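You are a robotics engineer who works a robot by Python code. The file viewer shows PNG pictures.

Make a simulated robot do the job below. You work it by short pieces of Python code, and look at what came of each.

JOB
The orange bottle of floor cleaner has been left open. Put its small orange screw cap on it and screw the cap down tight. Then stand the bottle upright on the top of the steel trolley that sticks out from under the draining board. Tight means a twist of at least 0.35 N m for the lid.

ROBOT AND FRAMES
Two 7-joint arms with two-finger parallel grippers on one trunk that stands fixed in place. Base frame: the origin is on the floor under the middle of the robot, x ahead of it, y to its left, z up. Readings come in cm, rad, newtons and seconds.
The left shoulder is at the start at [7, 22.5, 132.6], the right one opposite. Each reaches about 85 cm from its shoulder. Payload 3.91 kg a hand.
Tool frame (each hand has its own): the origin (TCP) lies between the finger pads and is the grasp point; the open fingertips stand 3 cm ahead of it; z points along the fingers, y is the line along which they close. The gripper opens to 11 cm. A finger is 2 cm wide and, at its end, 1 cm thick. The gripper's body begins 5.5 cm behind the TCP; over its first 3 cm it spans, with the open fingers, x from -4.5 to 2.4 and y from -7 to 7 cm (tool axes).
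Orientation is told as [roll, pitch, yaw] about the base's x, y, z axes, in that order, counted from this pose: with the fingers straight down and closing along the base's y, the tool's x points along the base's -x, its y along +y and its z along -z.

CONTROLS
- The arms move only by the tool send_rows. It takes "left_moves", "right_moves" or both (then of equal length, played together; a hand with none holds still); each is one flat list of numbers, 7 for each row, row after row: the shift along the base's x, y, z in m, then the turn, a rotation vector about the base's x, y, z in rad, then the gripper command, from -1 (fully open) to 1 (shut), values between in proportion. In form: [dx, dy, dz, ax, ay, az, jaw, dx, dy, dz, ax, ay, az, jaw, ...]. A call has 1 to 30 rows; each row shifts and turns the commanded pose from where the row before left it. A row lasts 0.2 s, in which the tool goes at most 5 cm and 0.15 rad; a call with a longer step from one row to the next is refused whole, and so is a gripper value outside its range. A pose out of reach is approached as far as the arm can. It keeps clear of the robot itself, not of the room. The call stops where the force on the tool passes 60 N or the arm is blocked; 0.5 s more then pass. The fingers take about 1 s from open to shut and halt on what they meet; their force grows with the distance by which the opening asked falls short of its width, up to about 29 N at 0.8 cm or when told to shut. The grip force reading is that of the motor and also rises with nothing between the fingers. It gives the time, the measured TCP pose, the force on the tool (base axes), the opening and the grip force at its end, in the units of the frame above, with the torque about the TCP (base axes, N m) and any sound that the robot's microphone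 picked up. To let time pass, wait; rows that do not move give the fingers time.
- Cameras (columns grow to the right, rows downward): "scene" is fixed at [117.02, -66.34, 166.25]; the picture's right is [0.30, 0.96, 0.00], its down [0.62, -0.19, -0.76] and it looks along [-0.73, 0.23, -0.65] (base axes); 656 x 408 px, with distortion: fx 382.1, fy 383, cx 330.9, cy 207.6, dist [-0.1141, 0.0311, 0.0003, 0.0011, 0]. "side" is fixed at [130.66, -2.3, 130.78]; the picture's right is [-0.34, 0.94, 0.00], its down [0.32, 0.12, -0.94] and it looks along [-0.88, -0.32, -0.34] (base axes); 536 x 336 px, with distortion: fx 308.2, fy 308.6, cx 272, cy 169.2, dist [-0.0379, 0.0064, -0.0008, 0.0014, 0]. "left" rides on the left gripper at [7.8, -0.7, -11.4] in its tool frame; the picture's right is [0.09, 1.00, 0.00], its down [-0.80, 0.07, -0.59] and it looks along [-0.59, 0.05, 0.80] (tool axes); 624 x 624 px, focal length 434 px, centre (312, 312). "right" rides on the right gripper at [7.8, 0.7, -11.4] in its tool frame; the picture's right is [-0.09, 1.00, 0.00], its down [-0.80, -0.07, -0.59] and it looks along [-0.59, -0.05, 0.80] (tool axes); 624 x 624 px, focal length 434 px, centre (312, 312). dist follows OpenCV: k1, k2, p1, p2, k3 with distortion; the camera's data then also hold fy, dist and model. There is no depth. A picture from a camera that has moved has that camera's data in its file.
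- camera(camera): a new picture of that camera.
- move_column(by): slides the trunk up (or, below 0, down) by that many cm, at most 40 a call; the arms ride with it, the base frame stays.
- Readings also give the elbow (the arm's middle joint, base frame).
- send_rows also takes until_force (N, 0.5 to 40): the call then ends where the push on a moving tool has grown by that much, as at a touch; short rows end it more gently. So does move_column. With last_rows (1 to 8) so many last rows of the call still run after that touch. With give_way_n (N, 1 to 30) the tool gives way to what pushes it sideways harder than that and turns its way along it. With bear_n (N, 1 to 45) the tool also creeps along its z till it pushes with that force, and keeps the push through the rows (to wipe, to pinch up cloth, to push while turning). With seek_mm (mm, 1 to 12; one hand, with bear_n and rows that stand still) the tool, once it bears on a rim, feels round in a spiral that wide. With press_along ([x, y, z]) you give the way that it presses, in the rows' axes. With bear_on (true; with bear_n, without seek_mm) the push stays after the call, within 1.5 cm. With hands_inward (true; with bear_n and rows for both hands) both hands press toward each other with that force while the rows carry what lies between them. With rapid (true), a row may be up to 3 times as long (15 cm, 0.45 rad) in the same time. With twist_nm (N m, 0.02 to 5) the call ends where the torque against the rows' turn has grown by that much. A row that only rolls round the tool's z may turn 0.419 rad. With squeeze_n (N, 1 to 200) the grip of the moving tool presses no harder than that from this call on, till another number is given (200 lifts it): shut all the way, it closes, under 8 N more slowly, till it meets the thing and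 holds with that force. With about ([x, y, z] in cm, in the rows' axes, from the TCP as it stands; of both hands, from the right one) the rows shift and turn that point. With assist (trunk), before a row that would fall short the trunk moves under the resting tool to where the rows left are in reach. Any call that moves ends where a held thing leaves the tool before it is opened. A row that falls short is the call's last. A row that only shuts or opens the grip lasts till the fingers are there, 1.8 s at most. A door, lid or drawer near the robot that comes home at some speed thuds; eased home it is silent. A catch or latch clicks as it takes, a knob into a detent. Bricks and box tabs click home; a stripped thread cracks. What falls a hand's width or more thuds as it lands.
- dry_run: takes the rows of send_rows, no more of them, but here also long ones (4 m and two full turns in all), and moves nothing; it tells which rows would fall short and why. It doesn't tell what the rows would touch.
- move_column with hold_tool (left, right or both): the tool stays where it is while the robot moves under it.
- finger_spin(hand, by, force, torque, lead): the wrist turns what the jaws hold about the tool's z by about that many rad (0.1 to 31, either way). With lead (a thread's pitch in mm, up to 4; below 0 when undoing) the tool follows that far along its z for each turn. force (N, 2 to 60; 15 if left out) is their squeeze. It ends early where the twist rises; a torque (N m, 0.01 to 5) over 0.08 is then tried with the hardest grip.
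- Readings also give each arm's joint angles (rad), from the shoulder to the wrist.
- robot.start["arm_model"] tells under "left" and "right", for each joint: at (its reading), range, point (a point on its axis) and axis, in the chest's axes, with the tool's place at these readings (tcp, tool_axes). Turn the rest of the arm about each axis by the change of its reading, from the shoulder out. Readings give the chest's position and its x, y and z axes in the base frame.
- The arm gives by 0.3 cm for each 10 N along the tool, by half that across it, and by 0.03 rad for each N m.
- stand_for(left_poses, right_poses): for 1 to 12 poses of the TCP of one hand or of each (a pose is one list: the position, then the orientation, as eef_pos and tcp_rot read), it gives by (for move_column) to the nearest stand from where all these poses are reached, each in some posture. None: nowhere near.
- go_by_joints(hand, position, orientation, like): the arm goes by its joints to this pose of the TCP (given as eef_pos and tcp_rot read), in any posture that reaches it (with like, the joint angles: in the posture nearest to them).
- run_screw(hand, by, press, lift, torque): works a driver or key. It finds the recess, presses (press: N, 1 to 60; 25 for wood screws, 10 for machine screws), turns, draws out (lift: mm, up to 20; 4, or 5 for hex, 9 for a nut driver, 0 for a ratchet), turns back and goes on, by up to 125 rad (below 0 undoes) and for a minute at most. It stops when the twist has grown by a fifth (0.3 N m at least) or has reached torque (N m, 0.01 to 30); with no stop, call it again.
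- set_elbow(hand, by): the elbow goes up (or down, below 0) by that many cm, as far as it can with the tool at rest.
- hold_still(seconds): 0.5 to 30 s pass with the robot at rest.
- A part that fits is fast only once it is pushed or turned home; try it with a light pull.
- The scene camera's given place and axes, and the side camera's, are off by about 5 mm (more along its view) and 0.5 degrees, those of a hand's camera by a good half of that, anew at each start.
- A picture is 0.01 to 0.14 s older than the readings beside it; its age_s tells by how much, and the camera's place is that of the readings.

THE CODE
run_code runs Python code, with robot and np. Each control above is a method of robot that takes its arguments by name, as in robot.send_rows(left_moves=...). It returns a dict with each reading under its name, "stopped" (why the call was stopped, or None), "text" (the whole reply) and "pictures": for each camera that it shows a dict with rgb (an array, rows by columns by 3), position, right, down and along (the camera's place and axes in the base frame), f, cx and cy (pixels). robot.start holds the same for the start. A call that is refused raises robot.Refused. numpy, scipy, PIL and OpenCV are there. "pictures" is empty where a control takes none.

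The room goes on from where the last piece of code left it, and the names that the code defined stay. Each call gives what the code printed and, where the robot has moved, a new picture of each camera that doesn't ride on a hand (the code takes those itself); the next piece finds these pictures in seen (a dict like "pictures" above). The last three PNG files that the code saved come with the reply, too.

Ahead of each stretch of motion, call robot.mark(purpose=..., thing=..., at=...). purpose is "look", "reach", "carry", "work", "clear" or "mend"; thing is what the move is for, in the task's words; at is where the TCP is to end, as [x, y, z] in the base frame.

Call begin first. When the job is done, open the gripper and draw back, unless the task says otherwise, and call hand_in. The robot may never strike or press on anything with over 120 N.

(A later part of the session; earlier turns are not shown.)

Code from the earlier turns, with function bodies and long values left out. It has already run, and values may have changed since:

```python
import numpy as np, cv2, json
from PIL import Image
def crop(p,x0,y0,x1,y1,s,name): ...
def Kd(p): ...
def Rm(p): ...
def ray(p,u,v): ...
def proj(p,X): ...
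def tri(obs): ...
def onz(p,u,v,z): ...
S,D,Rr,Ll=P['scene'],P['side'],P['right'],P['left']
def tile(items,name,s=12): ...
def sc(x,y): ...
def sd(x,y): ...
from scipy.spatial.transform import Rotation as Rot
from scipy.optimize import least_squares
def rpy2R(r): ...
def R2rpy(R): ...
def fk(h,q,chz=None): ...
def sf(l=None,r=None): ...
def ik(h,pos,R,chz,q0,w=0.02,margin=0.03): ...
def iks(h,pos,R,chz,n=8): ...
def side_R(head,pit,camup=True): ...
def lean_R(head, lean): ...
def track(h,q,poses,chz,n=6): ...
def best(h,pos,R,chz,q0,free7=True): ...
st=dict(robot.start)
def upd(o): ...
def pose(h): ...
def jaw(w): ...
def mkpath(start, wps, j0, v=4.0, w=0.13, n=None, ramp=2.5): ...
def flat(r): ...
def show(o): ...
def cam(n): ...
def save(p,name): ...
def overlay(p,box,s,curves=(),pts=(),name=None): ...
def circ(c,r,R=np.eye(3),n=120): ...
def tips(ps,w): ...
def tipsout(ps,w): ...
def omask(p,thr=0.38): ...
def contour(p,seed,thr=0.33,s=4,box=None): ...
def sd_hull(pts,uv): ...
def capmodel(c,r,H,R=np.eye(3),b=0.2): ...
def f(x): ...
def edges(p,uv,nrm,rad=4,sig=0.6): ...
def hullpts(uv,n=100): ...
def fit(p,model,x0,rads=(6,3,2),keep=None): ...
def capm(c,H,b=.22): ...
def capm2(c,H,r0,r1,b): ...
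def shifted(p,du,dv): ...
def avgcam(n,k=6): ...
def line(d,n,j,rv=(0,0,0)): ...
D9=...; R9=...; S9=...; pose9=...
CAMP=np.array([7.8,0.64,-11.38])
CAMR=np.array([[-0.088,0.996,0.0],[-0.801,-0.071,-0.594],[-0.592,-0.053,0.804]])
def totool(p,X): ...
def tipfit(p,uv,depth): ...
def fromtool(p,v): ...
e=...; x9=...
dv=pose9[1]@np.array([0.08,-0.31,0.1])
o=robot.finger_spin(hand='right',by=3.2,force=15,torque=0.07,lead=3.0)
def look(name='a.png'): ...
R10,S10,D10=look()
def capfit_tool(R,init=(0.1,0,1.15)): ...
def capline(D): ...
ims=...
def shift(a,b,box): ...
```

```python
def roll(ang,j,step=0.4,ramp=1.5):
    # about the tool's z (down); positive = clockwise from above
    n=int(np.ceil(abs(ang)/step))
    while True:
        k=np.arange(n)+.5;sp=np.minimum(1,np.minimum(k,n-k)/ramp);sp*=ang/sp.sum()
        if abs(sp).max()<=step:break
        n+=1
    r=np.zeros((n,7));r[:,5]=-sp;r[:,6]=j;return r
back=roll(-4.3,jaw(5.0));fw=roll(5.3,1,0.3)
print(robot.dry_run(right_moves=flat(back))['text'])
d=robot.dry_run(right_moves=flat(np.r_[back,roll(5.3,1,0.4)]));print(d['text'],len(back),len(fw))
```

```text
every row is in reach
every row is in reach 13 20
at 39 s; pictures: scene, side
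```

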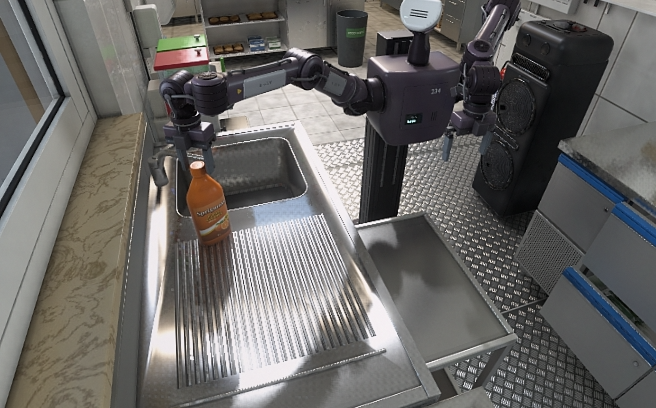

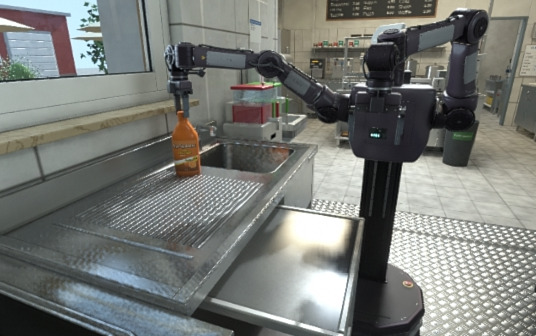

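```python
back=roll(-4.3,jaw(5.4))
o=robot.send_rows(right_moves=flat(back));show(o)
R11,S11,D11=look();print(capfit_tool(R11))
```

```text
t 41.9 stopped: None
left [44.13, -4.36, 112.22] [0.002, 0.001, 0.002] F [0.7, 1.0, 0.1] T [0.0, 0.01, 0.03] open 11.02 gf 0.0 q [2.808, -0.091, -2.349, 1.569, -0.538, 1.225, -2.873]
right [32.31, -74.34, 113.53] [-0.01, -0.005, -2.508] F [0.0, 0.3, -0.9] T [0.03, -0.01, 0.0] open 5.35 gf 0.1 q [-0.367, 2.382, -1.084, 0.757, 0.84, 1.555, -1.019]
right joints allow a turn about the tool's z of: [4.887, -1.571]
chest position: [0.24, -0.4, 112.56]
(array([ 32.3 , -74.55, 112.5 ]), 0.23, array([ 0.1 , -0.02,  1.  ]))
at 42 s; pictures: scene, side, a.png
```

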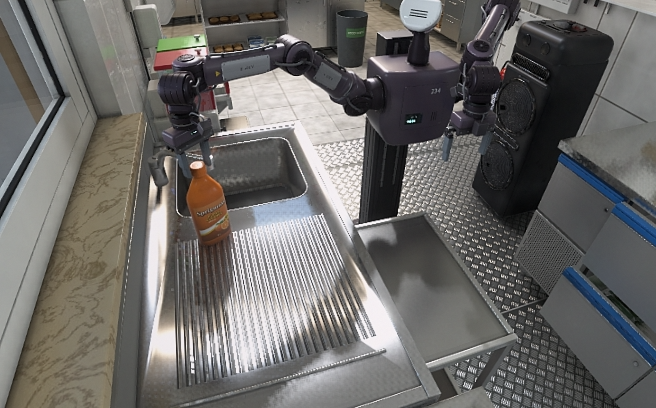

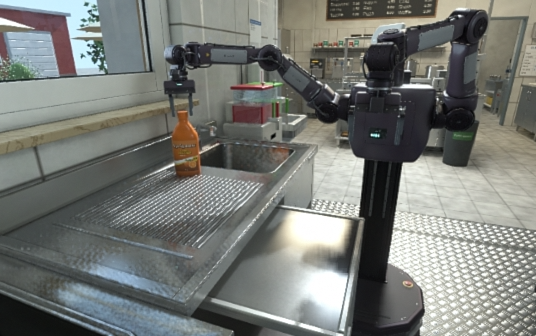

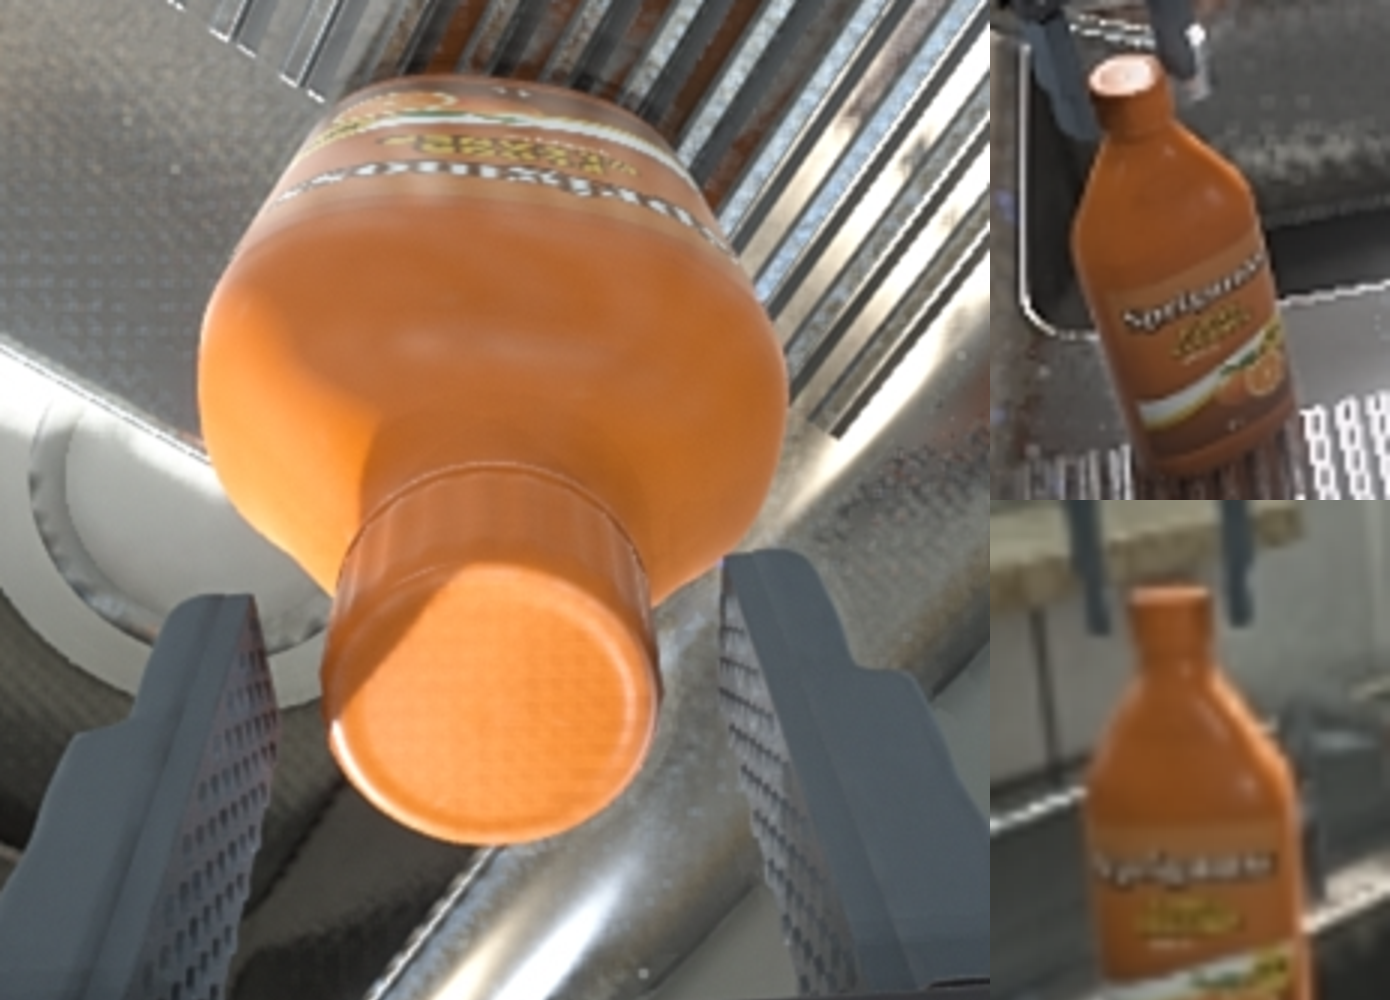

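```python
o=robot.send_rows(right_moves=[0,0,0,0,0,0,1.0]);show(o)
fw=roll(4.4,1,0.28)
o=robot.send_rows(right_moves=flat(fw),bear_n=7,twist_nm=0.09);show(o)
R12,S12,D12=look();print(capfit_tool(R12));print('label shift',shift(S11,S12,(202,205,224,232)),shift(D11,D12,(177,143,196,168)))
```

```text
t 42.8 stopped: None
left [44.15, -4.32, 112.22] [0.002, 0.001, 0.002] F [1.0, 0.2, -0.3] T [0.0, 0.01, -0.04] open 11.02 gf 0.0 q [2.808, -0.091, -2.349, 1.569, -0.538, 1.227, -2.873]
right [32.26, -74.39, 113.53] [-0.01, -0.004, -2.513] F [0.3, 0.5, 0.0] T [-0.01, -0.01, -0.03] open 3.89 gf 28.6 q [-0.368, 2.379, -1.077, 0.754, 0.833, 1.56, -1.019]
right joints allow a turn about the tool's z of: [4.887, -1.571]
chest position: [0.26, -0.35, 112.56]
t 45.1 stopped: stopped in row 8 (right hand): the torque grew by the amount asked; the commanded pose is now the measured one
left [44.15, -4.35, 112.2] [0.003, 0.001, 0.002] F [0.5, -0.3, -0.3] T [-0.02, 0.02, -0.04] open 11.02 gf 0.1 q [2.808, -0.093, -2.349, 1.567, -0.538, 1.227, -2.871]
right [32.21, -74.33, 113.52] [-0.012, -0.005, 2.451] F [0.5, 0.7, 1.1] T [-0.02, -0.01, -0.07] open 3.89 gf 29.3 q [-0.349, 2.491, -1.042, 0.925, 0.23, 1.492, -0.237]
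right joints allow a turn about the tool's z of: [3.665, -2.793]
chest position: [0.25, -0.33, 112.55]
stopped in row 8 (right hand): the torque grew by the amount asked; the commanded pose is now the measured one
(array([ 31.8 , -74.39, 112.06]), 0.34, array([-0.27, -0.01,  1.33]))
label shift (array([ 0.05, -0.12], dtype=float32), 0.99) (array([ 0.04, -0.01], dtype=float32), 0.99)
at 45 s; pictures: scene, side, a.png
```

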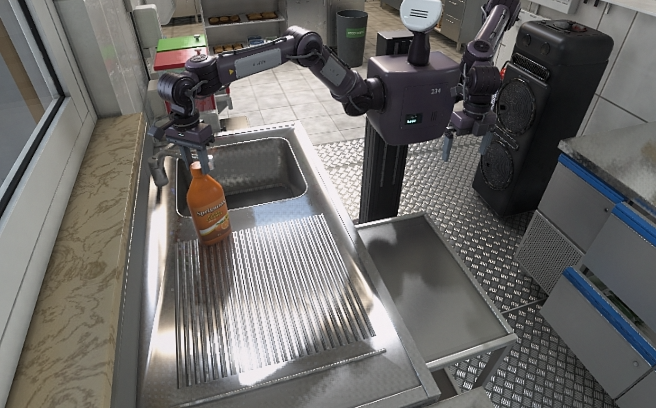

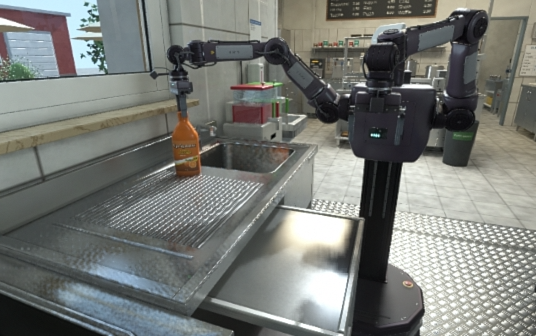

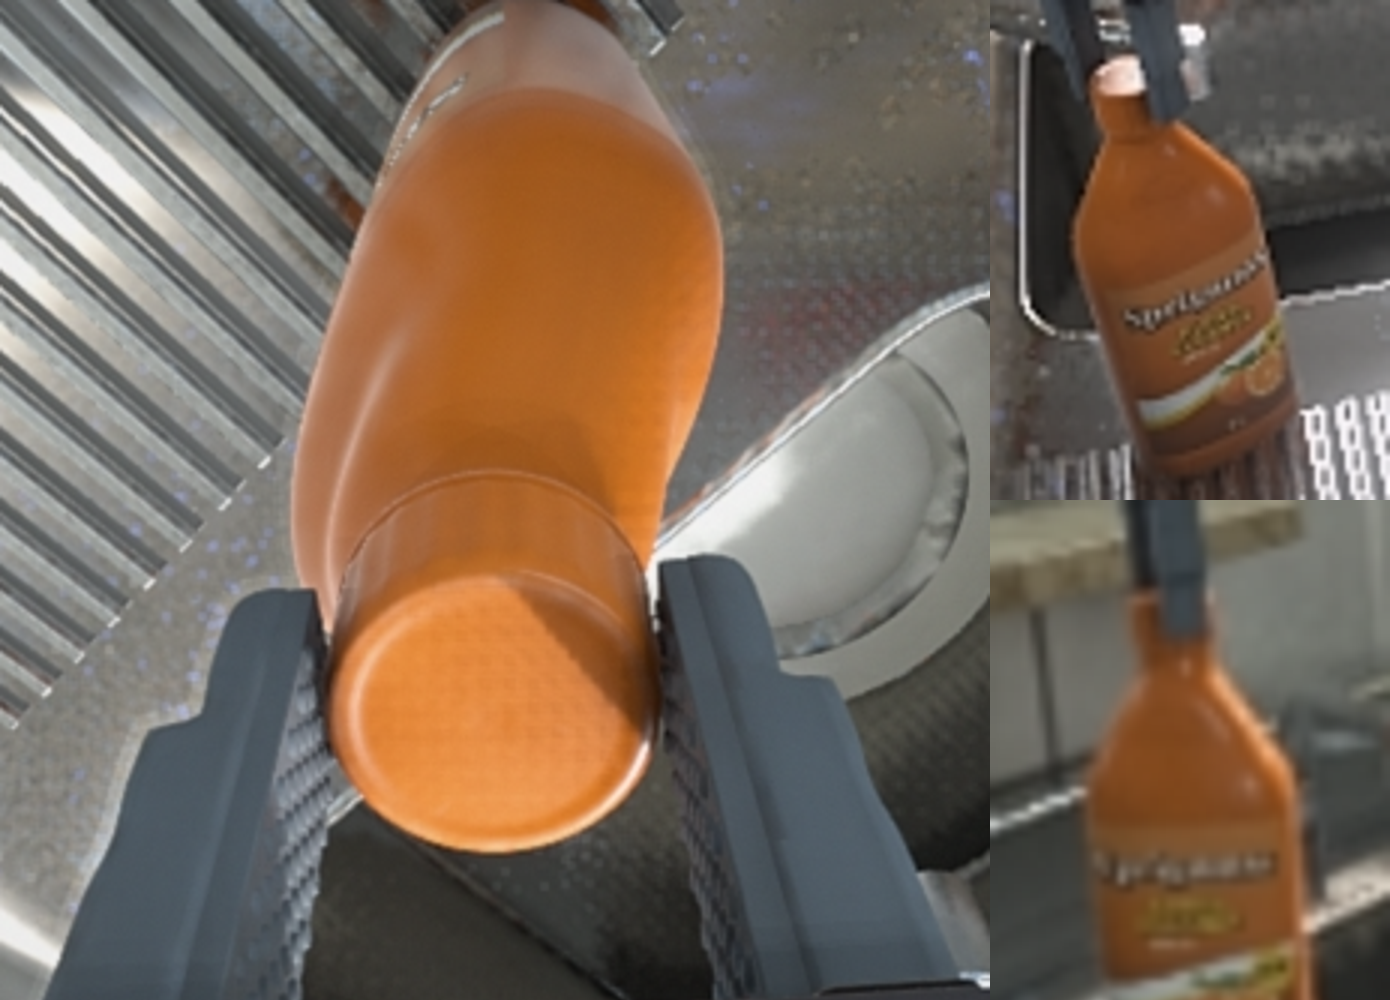

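```python
robot.mark(purpose='carry',thing='orange bottle of floor cleaner, to the left hand for tightening',at=[44.,-22.,112.6])
rows=np.r_[line([0,0,1.3],3,1),np.tile([0,0,0,0,0,0,1.],(2,1))]
o=robot.send_rows(right_moves=flat(rows));show(o)
R13,S13,D13=look();print('label shift',shift(S12,S13,(202,205,224,232)),shift(D12,D13,(177,143,196,168)))
```

```text
t 47.0 stopped: None
left [44.17, -4.39, 112.23] [0.003, 0.001, 0.002] F [-0.6, -0.1, -0.1] T [-0.01, -0.04, 0.01] open 11.02 gf 0.0 q [2.81, -0.087, -2.349, 1.573, -0.538, 1.225, -2.873]
right [32.22, -74.38, 114.67] [-0.01, -0.005, 2.451] F [-0.1, -0.5, -8.6] T [-0.01, -0.03, -0.02] open 3.89 gf 29.3 q [-0.342, 2.496, -1.04, 0.897, 0.227, 1.527, -0.237]
right joints allow a turn about the tool's z of: [3.491, -2.793]
chest position: [0.46, -0.49, 112.57]
Traceback (most recent call last):
  File "code34", line 5, in <module>
    R13,S13,D13=look();print('label shift',shift(S12,S13,(202,205,224,232)),shift(D12,D13,(177,143,196,168)))
                                           ~~~~~^^^^^^^^^^^^^^^^^^^^^^^^^^^
  File "code30", line 15, in shift
    W=np.eye(2,3,dtype=np.float32);cc,W=cv2.findTransformECC(A,B,W,cv2.MOTION_TRANSLATION,(3,100,1e-5),None,1);return W[:,2].round(2),round(cc,2)
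                                        ~~~~~~~~~~~~~~~~~~~~^^^^^^^^^^^^^^^^^^^^^^^^^^^^^^^^^^^^^^^^^^^^^^^^^^
cv2.error: OpenCV(4.12.0) /io/opencv/modules/video/src/ecc.cpp:589: error: (-7:Iterations do not converge) The algorithm stopped before its convergence. The correlation is going to be minimized. Images may be uncorrelated or non-overlapped in function 'findTransformECC'
at 47 s; pictures: scene, side, a.png
```

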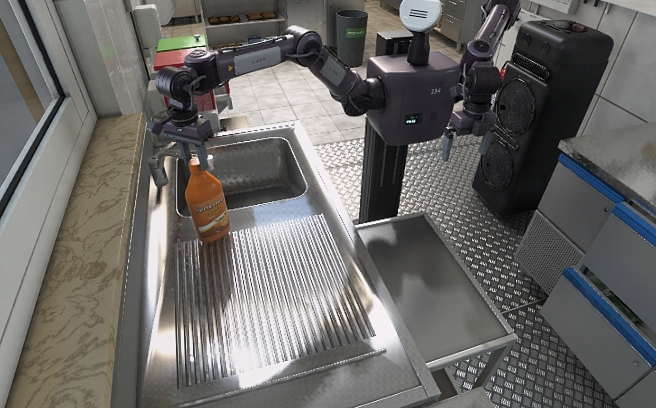

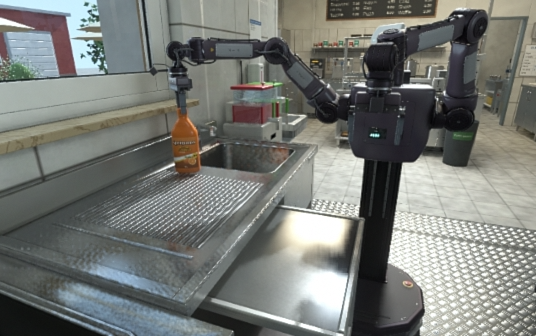

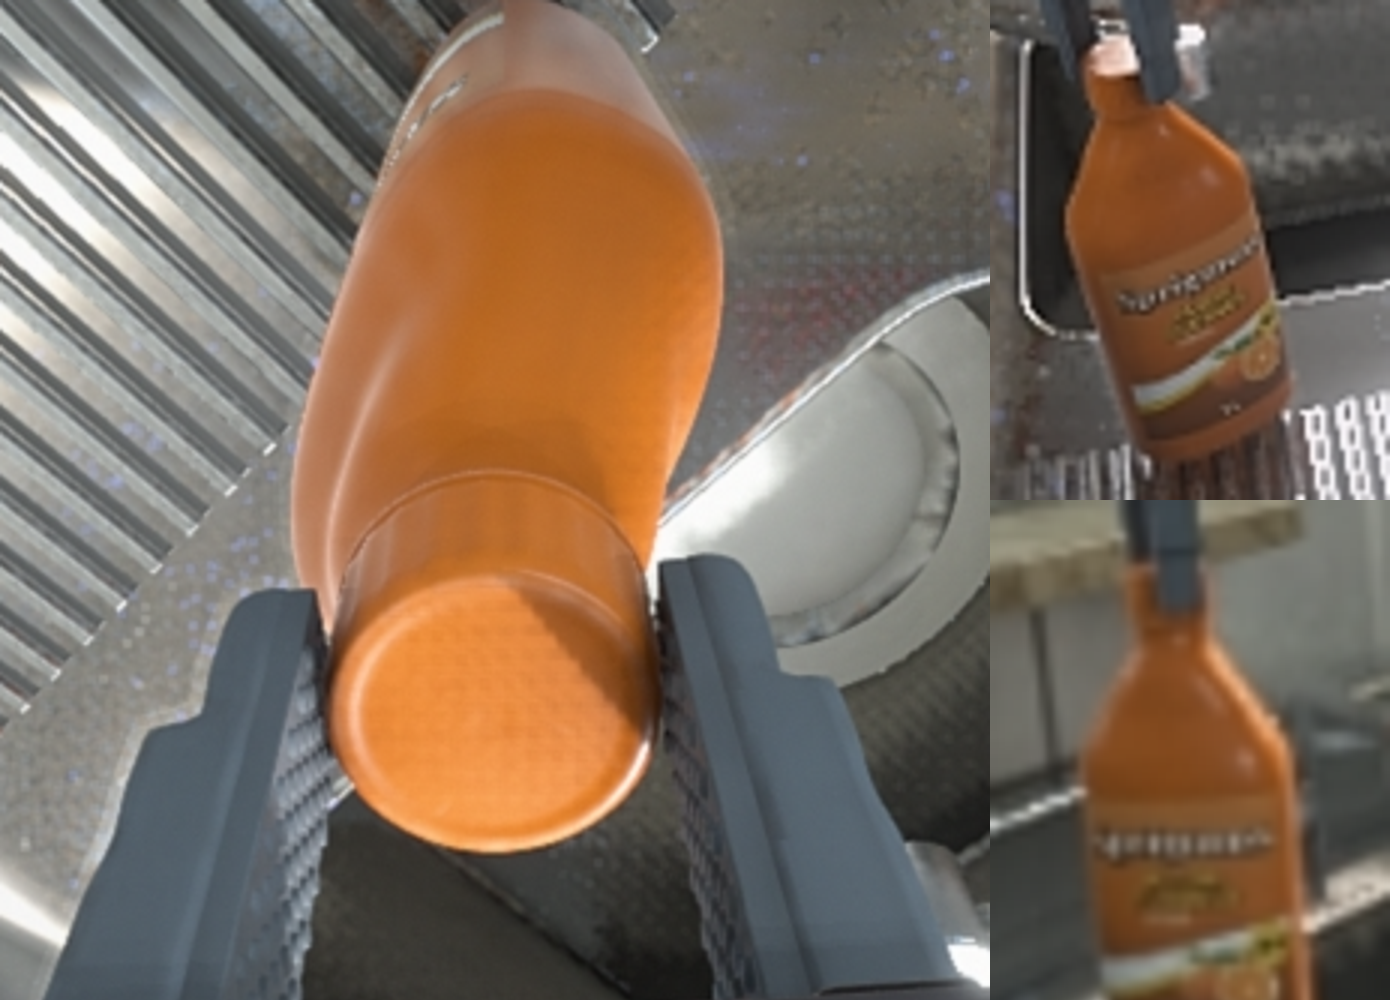

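```python
def sell(c,a,b,th,n=2.6,N=72):
    t=np.linspace(0,2*np.pi,N,endpoint=False);x=a*np.sign(np.cos(t))*abs(np.cos(t))**(2/n);y=b*np.sign(np.sin(t))*abs(np.sin(t))**(2/n)
    return np.c_[c[0]+x*np.cos(th)-y*np.sin(th),c[1]+x*np.sin(th)+y*np.cos(th),np.full(N,c[2])]
def pts3(l): return np.array([(150+x/3-.5,40+y/3-.5) for x,y in l])
E10=pts3([(533,2),(590,12),(640,60),(690,140),(728,205),(736,270),(440,58),(395,150),(345,265),(300,385),(277,480)])
E11=pts3([(470,75),(560,82),(640,118),(700,190),(760,300),(788,380),(400,80),(330,105),(280,180),(215,300),(199,380)])
E12=pts3([(590,20),(640,70),(690,160),(722,240),(450,30),(410,100),(365,230),(320,360),(294,470)])
def body(x,top):
    c=top[:2]+x[3]*np.array([np.cos(x[2]),np.sin(x[2])])
    return np.r_[sell([*c,87.4],x[0],x[1],x[2],x[4]),sell([*c,x[5]],x[0],x[1],x[2],x[4])]
tops=[fromtool(R,[0.1,-0.02,1.0]) for R in (R10,R11,R12)]
def f(x): return np.concatenate([sd_hull(E,proj(R,body(x,t))) for E,R,t in zip((E10,E11,E12),(R10,R11,R12),tops)])
s=least_squares(f,[5,3,-1.15,-.4,2.6,103],jac=lambda y:np.array([(f(y+d*.005)-f(y-d*.005))/.01 for d in np.eye(6)]).T);print(s.x.round(2),np.degrees(s.x[2]),abs(s.fun).mean());BX=s.x
Image.fromarray(np.hstack([overlay(R,(190,20,440,340),2,[body(BX,t)]) for R,t in zip((R10,R11,R12),tops)])).save('a.png')
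```

```text
[  5.01   3.08  -1.13  -0.     2.67 102.65] -65.0139333288419 0.8353762149289392
at 47 s; pictures: a.png
```

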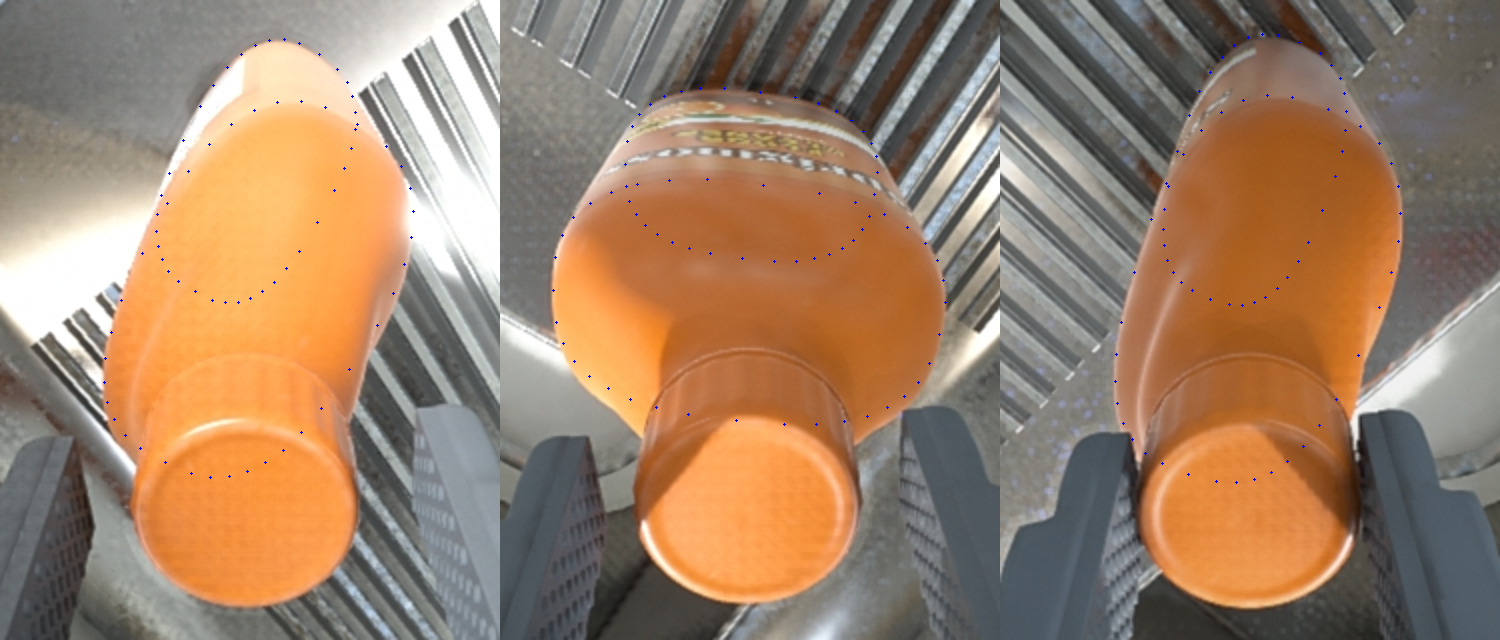

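```python
o=robot.move_column(by=6.5);show(o)
HB=np.radians(-65);hd=np.array([np.cos(HB),np.sin(HB),0])
M=np.array([44.,-23.,113.5])
pr,Rr0=pose('right');Rm_=lean_R(2.451,0)
def plan(pit,N=26):
    RL=side_R(HB,np.radians(pit))
    gl=M+[0,0,-15.6]-1.4*hd
    prel=gl-9.0*RL[:,2]
    rr=mkpath(pose('right'),[([37,-55,pr[2]],Rm_,1),([41.5,-34,pr[2]-2.5],Rm_,1),(M,Rm_,1)],1,n=N,ramp=6)
    rl=mkpath(pose('left'),[(prel,RL,-1)],-1,n=N,ramp=4)
    return RL,gl,prel,rr,rl
for pit in (12,22):
    RL,gl,prel,rr,rl=plan(pit)
    print(pit,len(rr),len(rl),prel.round(1),robot.dry_run(right_moves=flat(rr),left_moves=flat(rl))['text'])
    ex=mkpath((prel,RL),[(gl,RL,-1),(gl+[0,0,-8.5],RL,-1)],-1,n=4,ramp=.5)
    print(robot.dry_run(left_moves=flat(np.r_[rl,ex][:30]))['text'])
```

```text
t 48.4 stopped: None
left [44.21, -4.4, 118.58] [0.003, 0.003, 0.002] F [-0.3, -0.4, 0.4] T [-0.02, -0.03, -0.02] open 11.02 gf 0.1 q [2.815, -0.089, -2.353, 1.571, -0.531, 1.232, -2.868]
right [32.16, -74.57, 120.99] [-0.01, -0.005, 2.451] F [-0.2, -0.2, -9.9] T [0.01, -0.01, 0.0] open 3.89 gf 29.1 q [-0.342, 2.496, -1.037, 0.894, 0.208, 1.532, -0.253]
chest position: [0.5, -0.41, 118.83]
12 26 26 [ 39.7 -13.8  99.8] right hand would fall short: row 11 (row 11: joint 2, 5 at its end (1 is at the shoulder); short by 0.9 cm and 0.0 rad; another posture of the arm reaches the last pose; with assist the robot looks for a place from which the rows are in reach)
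every row is in reach
22 26 26 [ 39.9 -14.2 101.3] right hand would fall short: row 11 (row 11: joint 2, 5 at its end (1 is at the shoulder); short by 0.9 cm and 0.0 rad; another posture of the arm reaches the last pose; with assist the robot looks for a place from which the rows are in reach)
every row is in reach
at 48 s; pictures: scene, side
```

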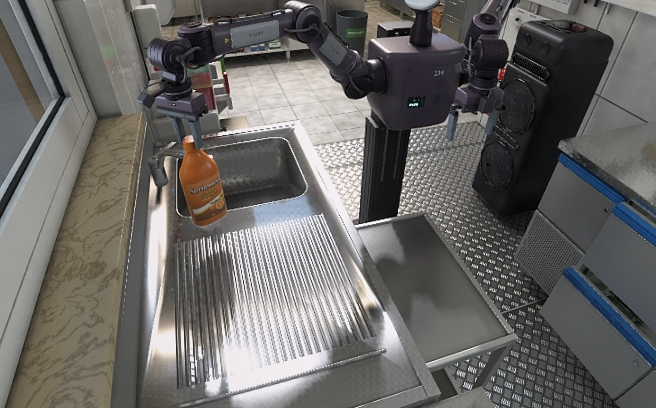

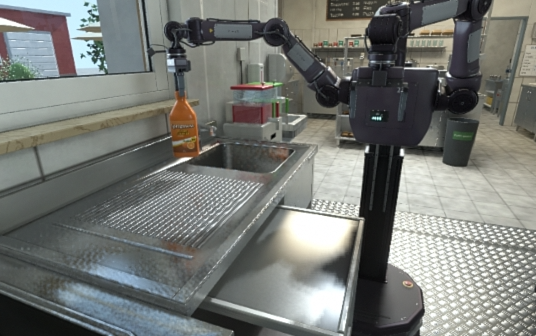

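```python
z0=pr[2]
cands={
 'bulge+x':[([42,-62,z0-2],2.451),([45,-42,z0-3],2.451),(M,2.451)],
 'bulge-x':[([29,-55,z0-2],2.451),([34,-36,z0-3],2.451),(M,2.451)],
 'low':[([37,-55,z0-3.5],2.451),([41.5,-34,z0-4.5],2.451),(M,2.451)],
 'yaw-.4 early':[([35,-66,z0-1],2.05),([41.5,-36,z0-4],2.05),(M,2.05)],
 'yaw-.8 early':[([35,-66,z0-1],1.65),([41.5,-36,z0-4],1.8),(M,2.2)],
 'yaw-1.2 early':[([35,-67,z0-1],1.25),([41.5,-36,z0-4],1.7),(M,2.2)],
 'x first':[([40,-68,z0-1],2.2),([46,-50,z0-4],2.1),([46,-34,z0-4.5],2.1),(M,2.1)],
}
for k,w in cands.items():
    rr=mkpath(pose('right'),[(p,lean_R(y,0),1) for p,y in w],1,n=26,ramp=5)
    try: print(k,len(rr),robot.dry_run(right_moves=flat(rr))['text'][:170])
    except robot.Refused as e: print(k,e)
```

```text
bulge+x 26 right hand would fall short: row 9, 10, 11, 12, 13, 14, 15, 16, 17, 18, 19, 20, 21, 22, 23, 24, 25 (row 9: joint 2, 5 at its end (1 is at the shoulder); short by 2.2 cm a
bulge-x 26 every row is in reach
low 26 every row is in reach
yaw-.4 early 26 every row is in reach
yaw-.8 early 26 every row is in reach
yaw-1.2 early 26 every row is in reach
x first 26 right hand would fall short: row 10, 11, 12, 13, 14, 15, 16, 17, 18, 19, 20, 21, 22, 23, 24, 25 (row 10: joint 2, 5 at its end (1 is at the shoulder); short by 3.0 cm and
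at 48 s; pictures: scene, side
```

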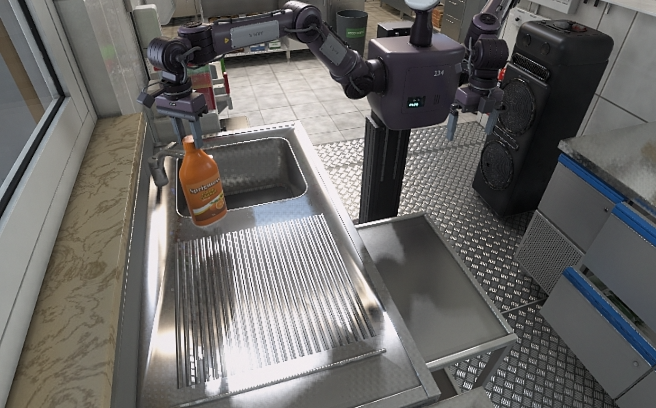

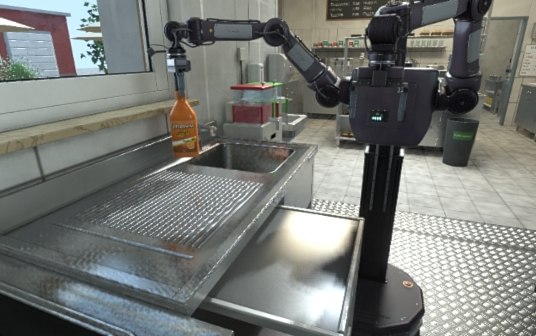

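```python
M=np.array([42.,-23.,114.5])
RL=side_R(HB,np.radians(15));gl=M+[0,0,-15.6]-1.4*hd;prel=gl-10.0*RL[:,2]
wr=[([33.5,-56,z0-1.8],Rm_,1),([38,-35,z0-3.5],Rm_,1),(M,Rm_,1)]
rr=mkpath(pose('right'),wr,1,n=24,ramp=5);rl=mkpath(pose('left'),[(prel,RL,-1)],-1,n=24,ramp=3)
print(len(rr),len(rl),prel)
d1=robot.dry_run(right_moves=flat(rr),left_moves=flat(rl))['text'];print(d1)
print(robot.dry_run(right_moves=flat(np.r_[rr,roll(1.6,1)][:30]))['text'])
ex=np.r_[[np.r_[(gl-prel)/100,0,0,0,-1]],[[0.05,0.02,-0.10,0,0,0,1]],[np.r_[-RL[:,2]*.11,0,0,0,-1]]]
print(robot.dry_run(left_moves=flat(np.r_[rl,ex]))['text'])
# clearance between the left fingertips and the bottle axis on the way
pl,Rl=pose('left');pp=pose('right')[0].copy();dm=[]
for a,b in zip(rl,rr):
    pl=pl+a[:3]*100;Rl=Rot.from_rotvec(a[3:6]).as_matrix()@Rl;pp=pp+b[:3]*100
    dm.append(min(np.linalg.norm((pl+Rl@np.array(v))[:2]-pp[:2]) for v in ([0,6,3],[0,-6,3],[0,0,3],[8,0,-11])))
print(np.round(dm,1))
```

```text
24 24 [ 37.3261555  -12.97690812 101.48819045]
every row is in reach
every row is in reach
every row is in reach
[64.9 63.8 62.  59.6 56.7 53.6 50.6 47.6 44.7 41.8 38.9 36.1 33.2 30.4
 27.7 24.6 21.4 18.2 15.2 12.5 10.5  9.1  8.4  8.2]
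at 48 s; pictures: scene, side
```

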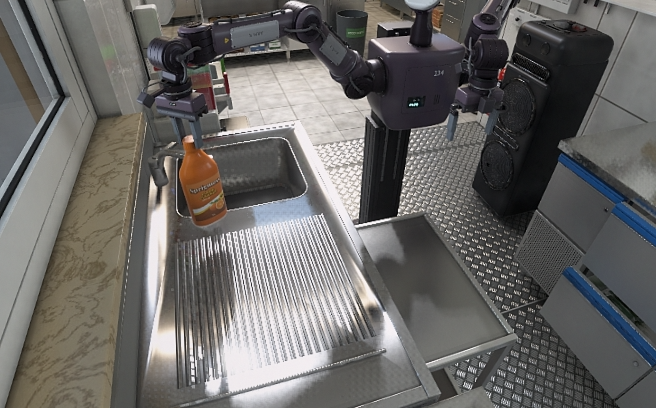

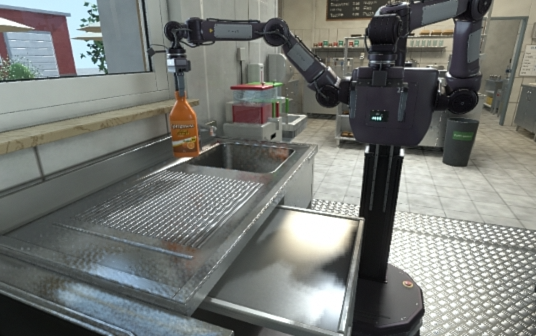

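```python
print('speaker foot',onz(S,500,217,0),onz(S,473,190,0),onz(S,548,197,0))
print('counter corner',onz(S,560,143,87),onz(S,562,150,85))
for o_ in track('left',np.array(st['left_joint angles']),[(prel,RL),(gl,RL),(gl+[5,2,-10],RL)],st['chest position'][2],n=12):print(*o_)
```

```text
speaker foot [-26.33  95.68   0.  ] [-57.06  94.55   0.  ] [-33.82 143.43   0.  ]
counter corner [17.15 65.11 87.  ] [19.48 64.98 85.  ]
[ 1.6   0.57 -2.07  2.27  0.26 -0.55 -1.75] 0.0 [ 33.  37. 119.]
[ 1.51  0.26 -1.99  1.92  0.2  -0.53 -1.66] 0.0 [ 36.  29. 116.]
[ 1.35  0.23 -2.13  1.64  0.4  -0.31 -1.76] 0.0 [ 36.  28. 111.]
at 48 s; pictures: none, as the robot has not moved
```

```python
robot.mark(purpose='carry',thing='orange bottle of floor cleaner, to the left hand for tightening',at=[float(x) for x in M])
o=robot.send_rows(right_moves=flat(rr),left_moves=flat(rl));show(o)
R14=cam('right');L14=cam('left');pr14=pose('right');pl14=pose('left')
top=fromtool(R14,[0.1,-0.02,1.0])
def bodyat(top,th): return [sell([*top[:2],top[2]-25.1],5.01,3.08,th,2.67),sell([*top[:2],top[2]-9.85],5.01,3.08,th,2.67)]
Image.fromarray(np.hstack([overlay(L14,(0,0,624,624),1,bodyat(top,HB)),overlay(R14,(0,0,624,624),1,bodyat(top,HB))])).save('a.png')
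print(top)
```

```text
t 55.2 stopped: None
left [37.05, -12.79, 101.73] [-0.014, 1.305, 1.99] F [0.0, 0.5, 0.0] T [-0.03, -0.01, 0.0] open 11.02 gf 0.0 q [1.55, 0.6, -2.032, 2.292, 0.237, -0.55, -1.796]
right [41.95, -22.89, 114.67] [-0.001, 0.0, 2.441] F [0.1, 1.2, -8.7] T [0.05, 0.02, 0.0] open 3.89 gf 28.7 q [-0.267, 2.536, 0.642, 1.981, -1.23, 0.883, 0.162]
left joints allow a turn about the tool's z of: [1.571, -5.76]
right joints allow a turn about the tool's z of: [2.793, -3.142]
chest position: [0.49, -0.1, 118.97]
[ 42.05779596 -23.1585069  113.74850654]
at 55 s; pictures: scene, side, a.png
```

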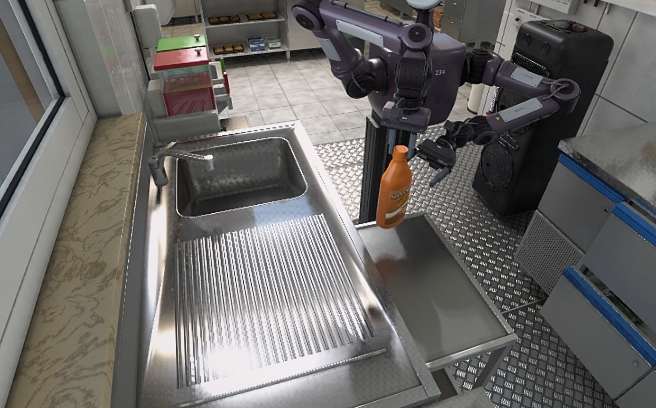

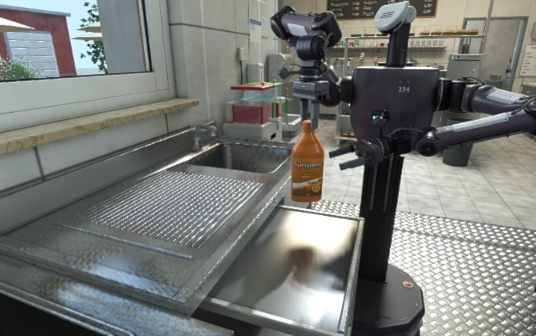

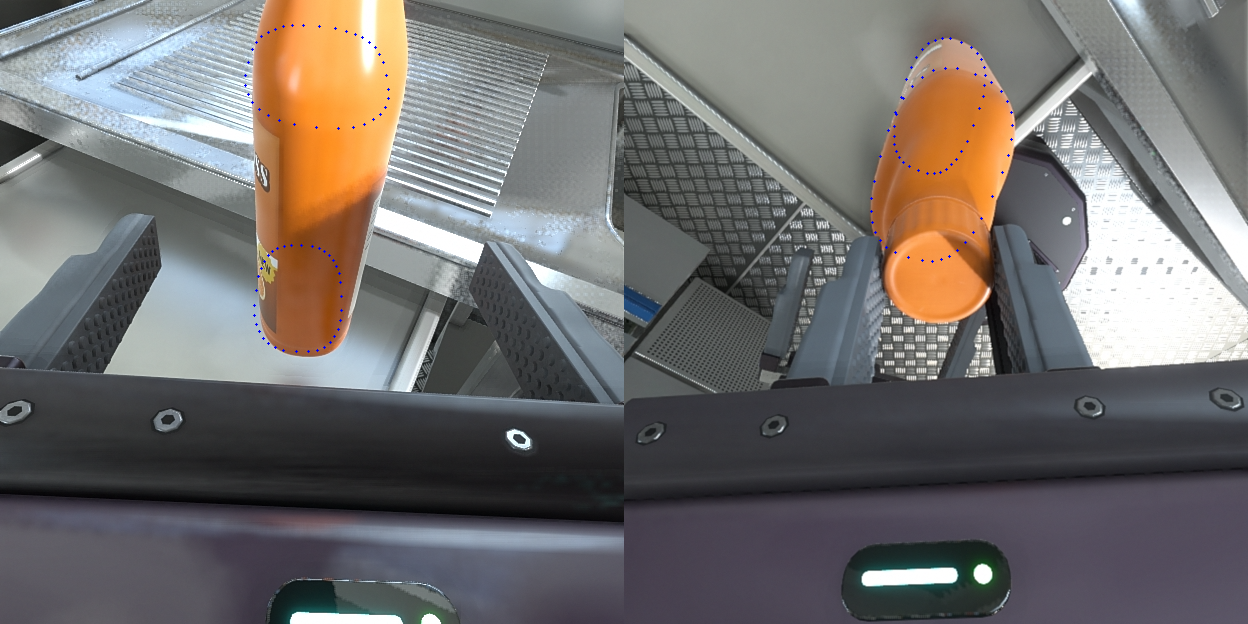

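```python
def bodyL(x): 
    return np.r_[sell([x[0],x[1],x[2]],4.8,2.9,x[3],2.67),sell([x[0],x[1],x[2]+.4],5.01,3.08,x[3],2.67),sell([x[0],x[1],x[2]+15.6],5.01,3.08,x[3],2.67)]
xl,e=fit(L14,lambda x:bodyL(np.r_[x,HB]),[41.55,-23.2,88.3],rads=(12,6,3,2),keep=lambda q:q[:,1]>70);print(xl.round(2),e)
LP=np.array([7.8,-0.7,-11.4]);LR=np.array([[0.088,0.996,0],[-0.801,0.071,-0.594],[-0.592,0.053,0.804]])
def totoolL(p,X): return LP+LR.T@(Rm(p)@(np.array(X)-p['position']))
print('reading-based cam',pl14[1].T@(L14['position']-pl14[0]))
for h in (0,10,15): print(h,totoolL(L14,xl+[0,0,h]).round(2))
overlay(L14,(100,30,530,370),3,[bodyL(np.r_[xl,HB])],[],'a.png');
```

```text
[ 41.19 -22.33  89.55] 0.59
reading-based cam [  7.77236859  -0.66922757 -11.41475453]
0 [-9.05  0.3  13.2 ]
10 [ 0.6   0.25 10.59]
15 [5.43 0.22 9.29]
at 55 s; pictures: a.png
```

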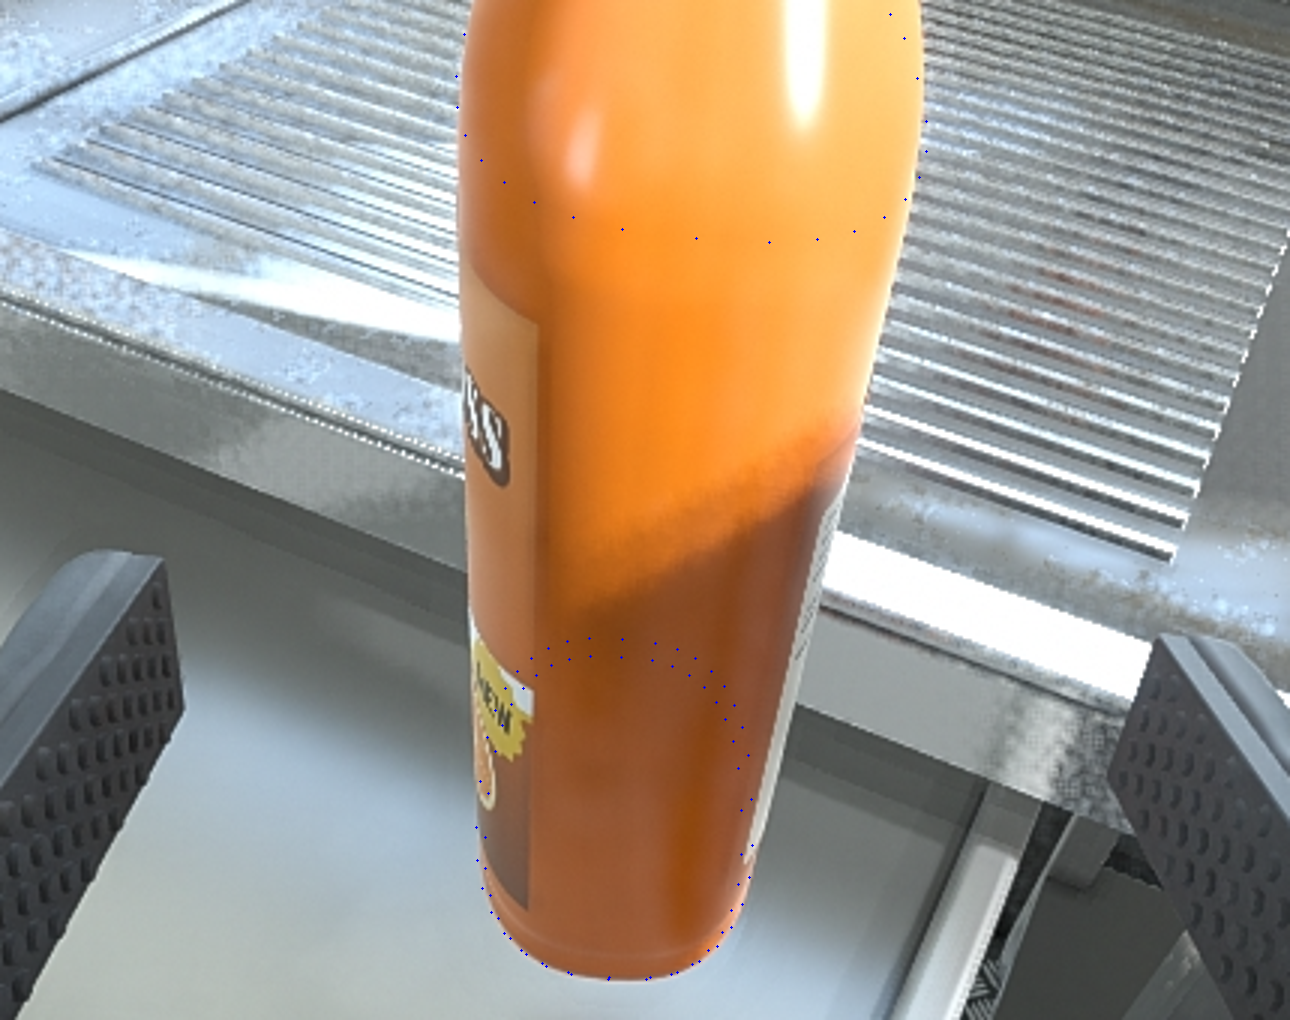

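```python
pl,Rl=pose('left');prr=pose('right')[0]
print('bottle axis by readings, left tool frame',(Rl.T@(prr-[0,0,15.6]-pl)).round(2), Rl.round(3))
dv=Rl@np.array([0,0.0,10.15])
robot.mark(purpose='reach',thing='orange bottle of floor cleaner: hold its body',at=[float(x) for x in pl+dv])
rows=mkpath((pl,Rl),[(pl+dv,Rl,jaw(8.2))],-1,v=2.8)
o=robot.send_rows(left_moves=flat(rows));show(o)
R15=cam('right');L15=cam('left')
Image.fromarray(np.hstack([L15['rgb'],R15['rgb']]).astype(np.uint8)).save('a.png')
pl,Rl=pose('left');prr=pose('right')[0];print((Rl.T@(prr-[0,0,15.6]-pl)).round(2))
```

```text
bottle axis by readings, left tool frame [ 0.38 -0.2  11.53] [[ 0.107 -0.908  0.405]
 [-0.24  -0.419 -0.876]
 [ 0.965 -0.004 -0.263]]
t 57.6 stopped: None
left [41.32, -21.77, 98.9] [0.004, 1.311, 2.009] F [-0.2, 0.2, 0.4] T [-0.01, -0.03, -0.03] open 8.19 gf 0.2 q [1.461, 0.286, -1.955, 1.944, 0.197, -0.534, -1.712]
right [41.97, -22.89, 114.68] [-0.001, 0.0, 2.443] F [-0.2, 0.6, -9.5] T [0.01, 0.0, 0.01] open 3.89 gf 29.3 q [-0.269, 2.534, 0.644, 1.984, -1.229, 0.88, 0.166]
left joints allow a turn about the tool's z of: [2.094, -5.061]
chest position: [0.44, -0.27, 119.23]
[ 0.51 -0.12  1.2 ]
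at 58 s; pictures: scene, side, a.png
```

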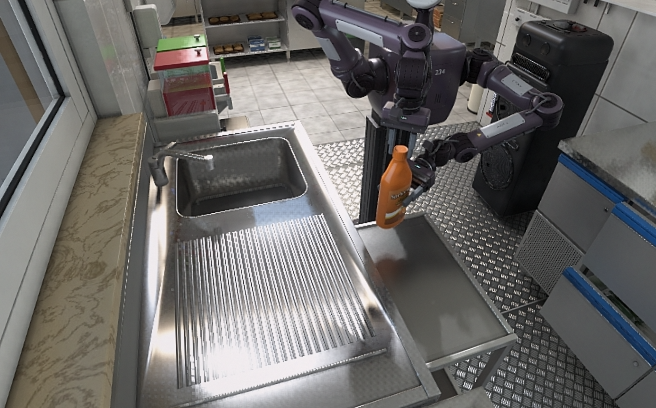

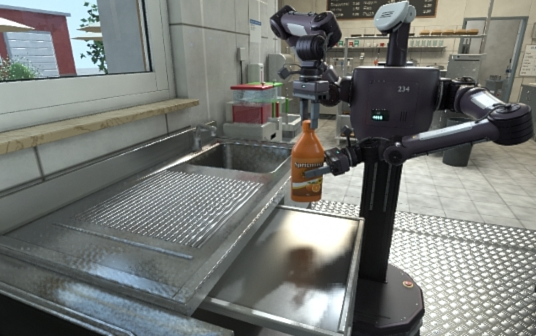

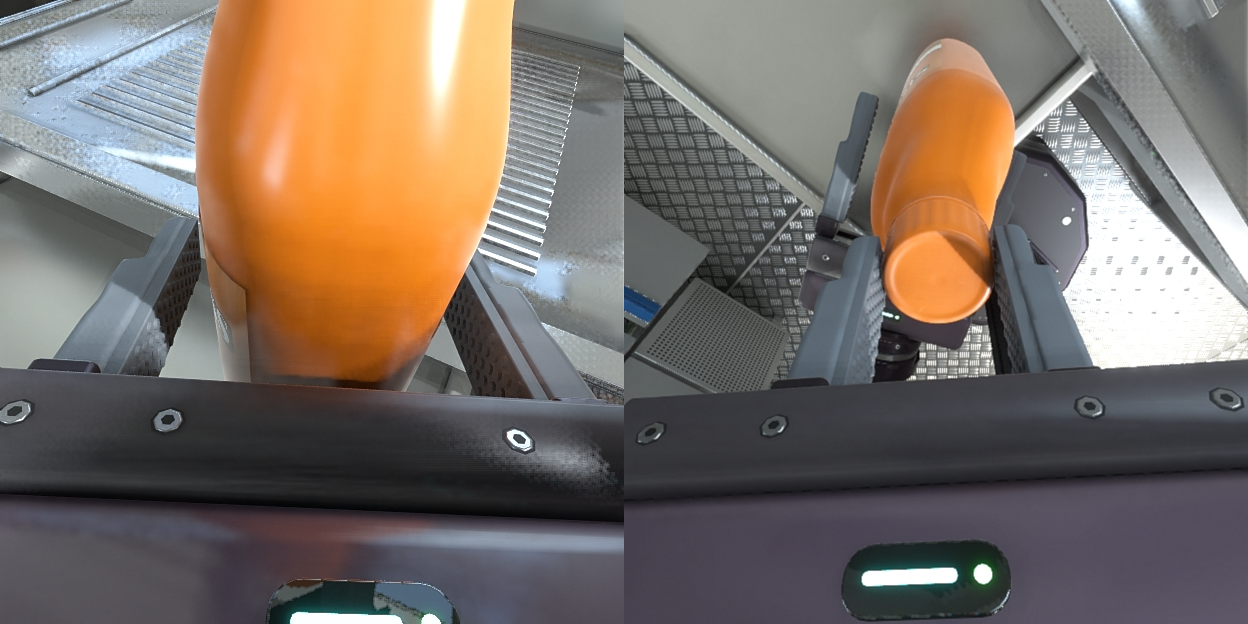

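```python
pl,Rl=pose('left');w=st['left_opening']+.25
corn=[pl+Rl@np.array([x,y*w/2,2.8]) for x in(-1,1) for y in(-1,1)]
edgesL=[np.array([pl+Rl@np.array([1,y*w/2,z]) for z in np.linspace(-4,2.8,30)]) for y in(-1,1)]
top=fromtool(R15,[0.1,-0.02,1.0])
ringg=sell([*top[:2],pl[2]],5.01,3.08,HB,2.67)
a=overlay(R15,(170,30,430,290),4,edgesL+[ringg]+bodyat(top,HB),corn)
b=overlay(L15,(130,60,530,400),3,edgesL+[ringg],corn)
Image.fromarray(a).save('a.png');Image.fromarray(b).save('b.png')
print(top,Rl.T@(np.r_[top[:2],pl[2]]-pl))
```

```text
[ 42.06500454 -23.16142033 113.74851059] [ 0.4048662  -0.09030656  1.52282973]
at 58 s; pictures: a.png, b.png
```

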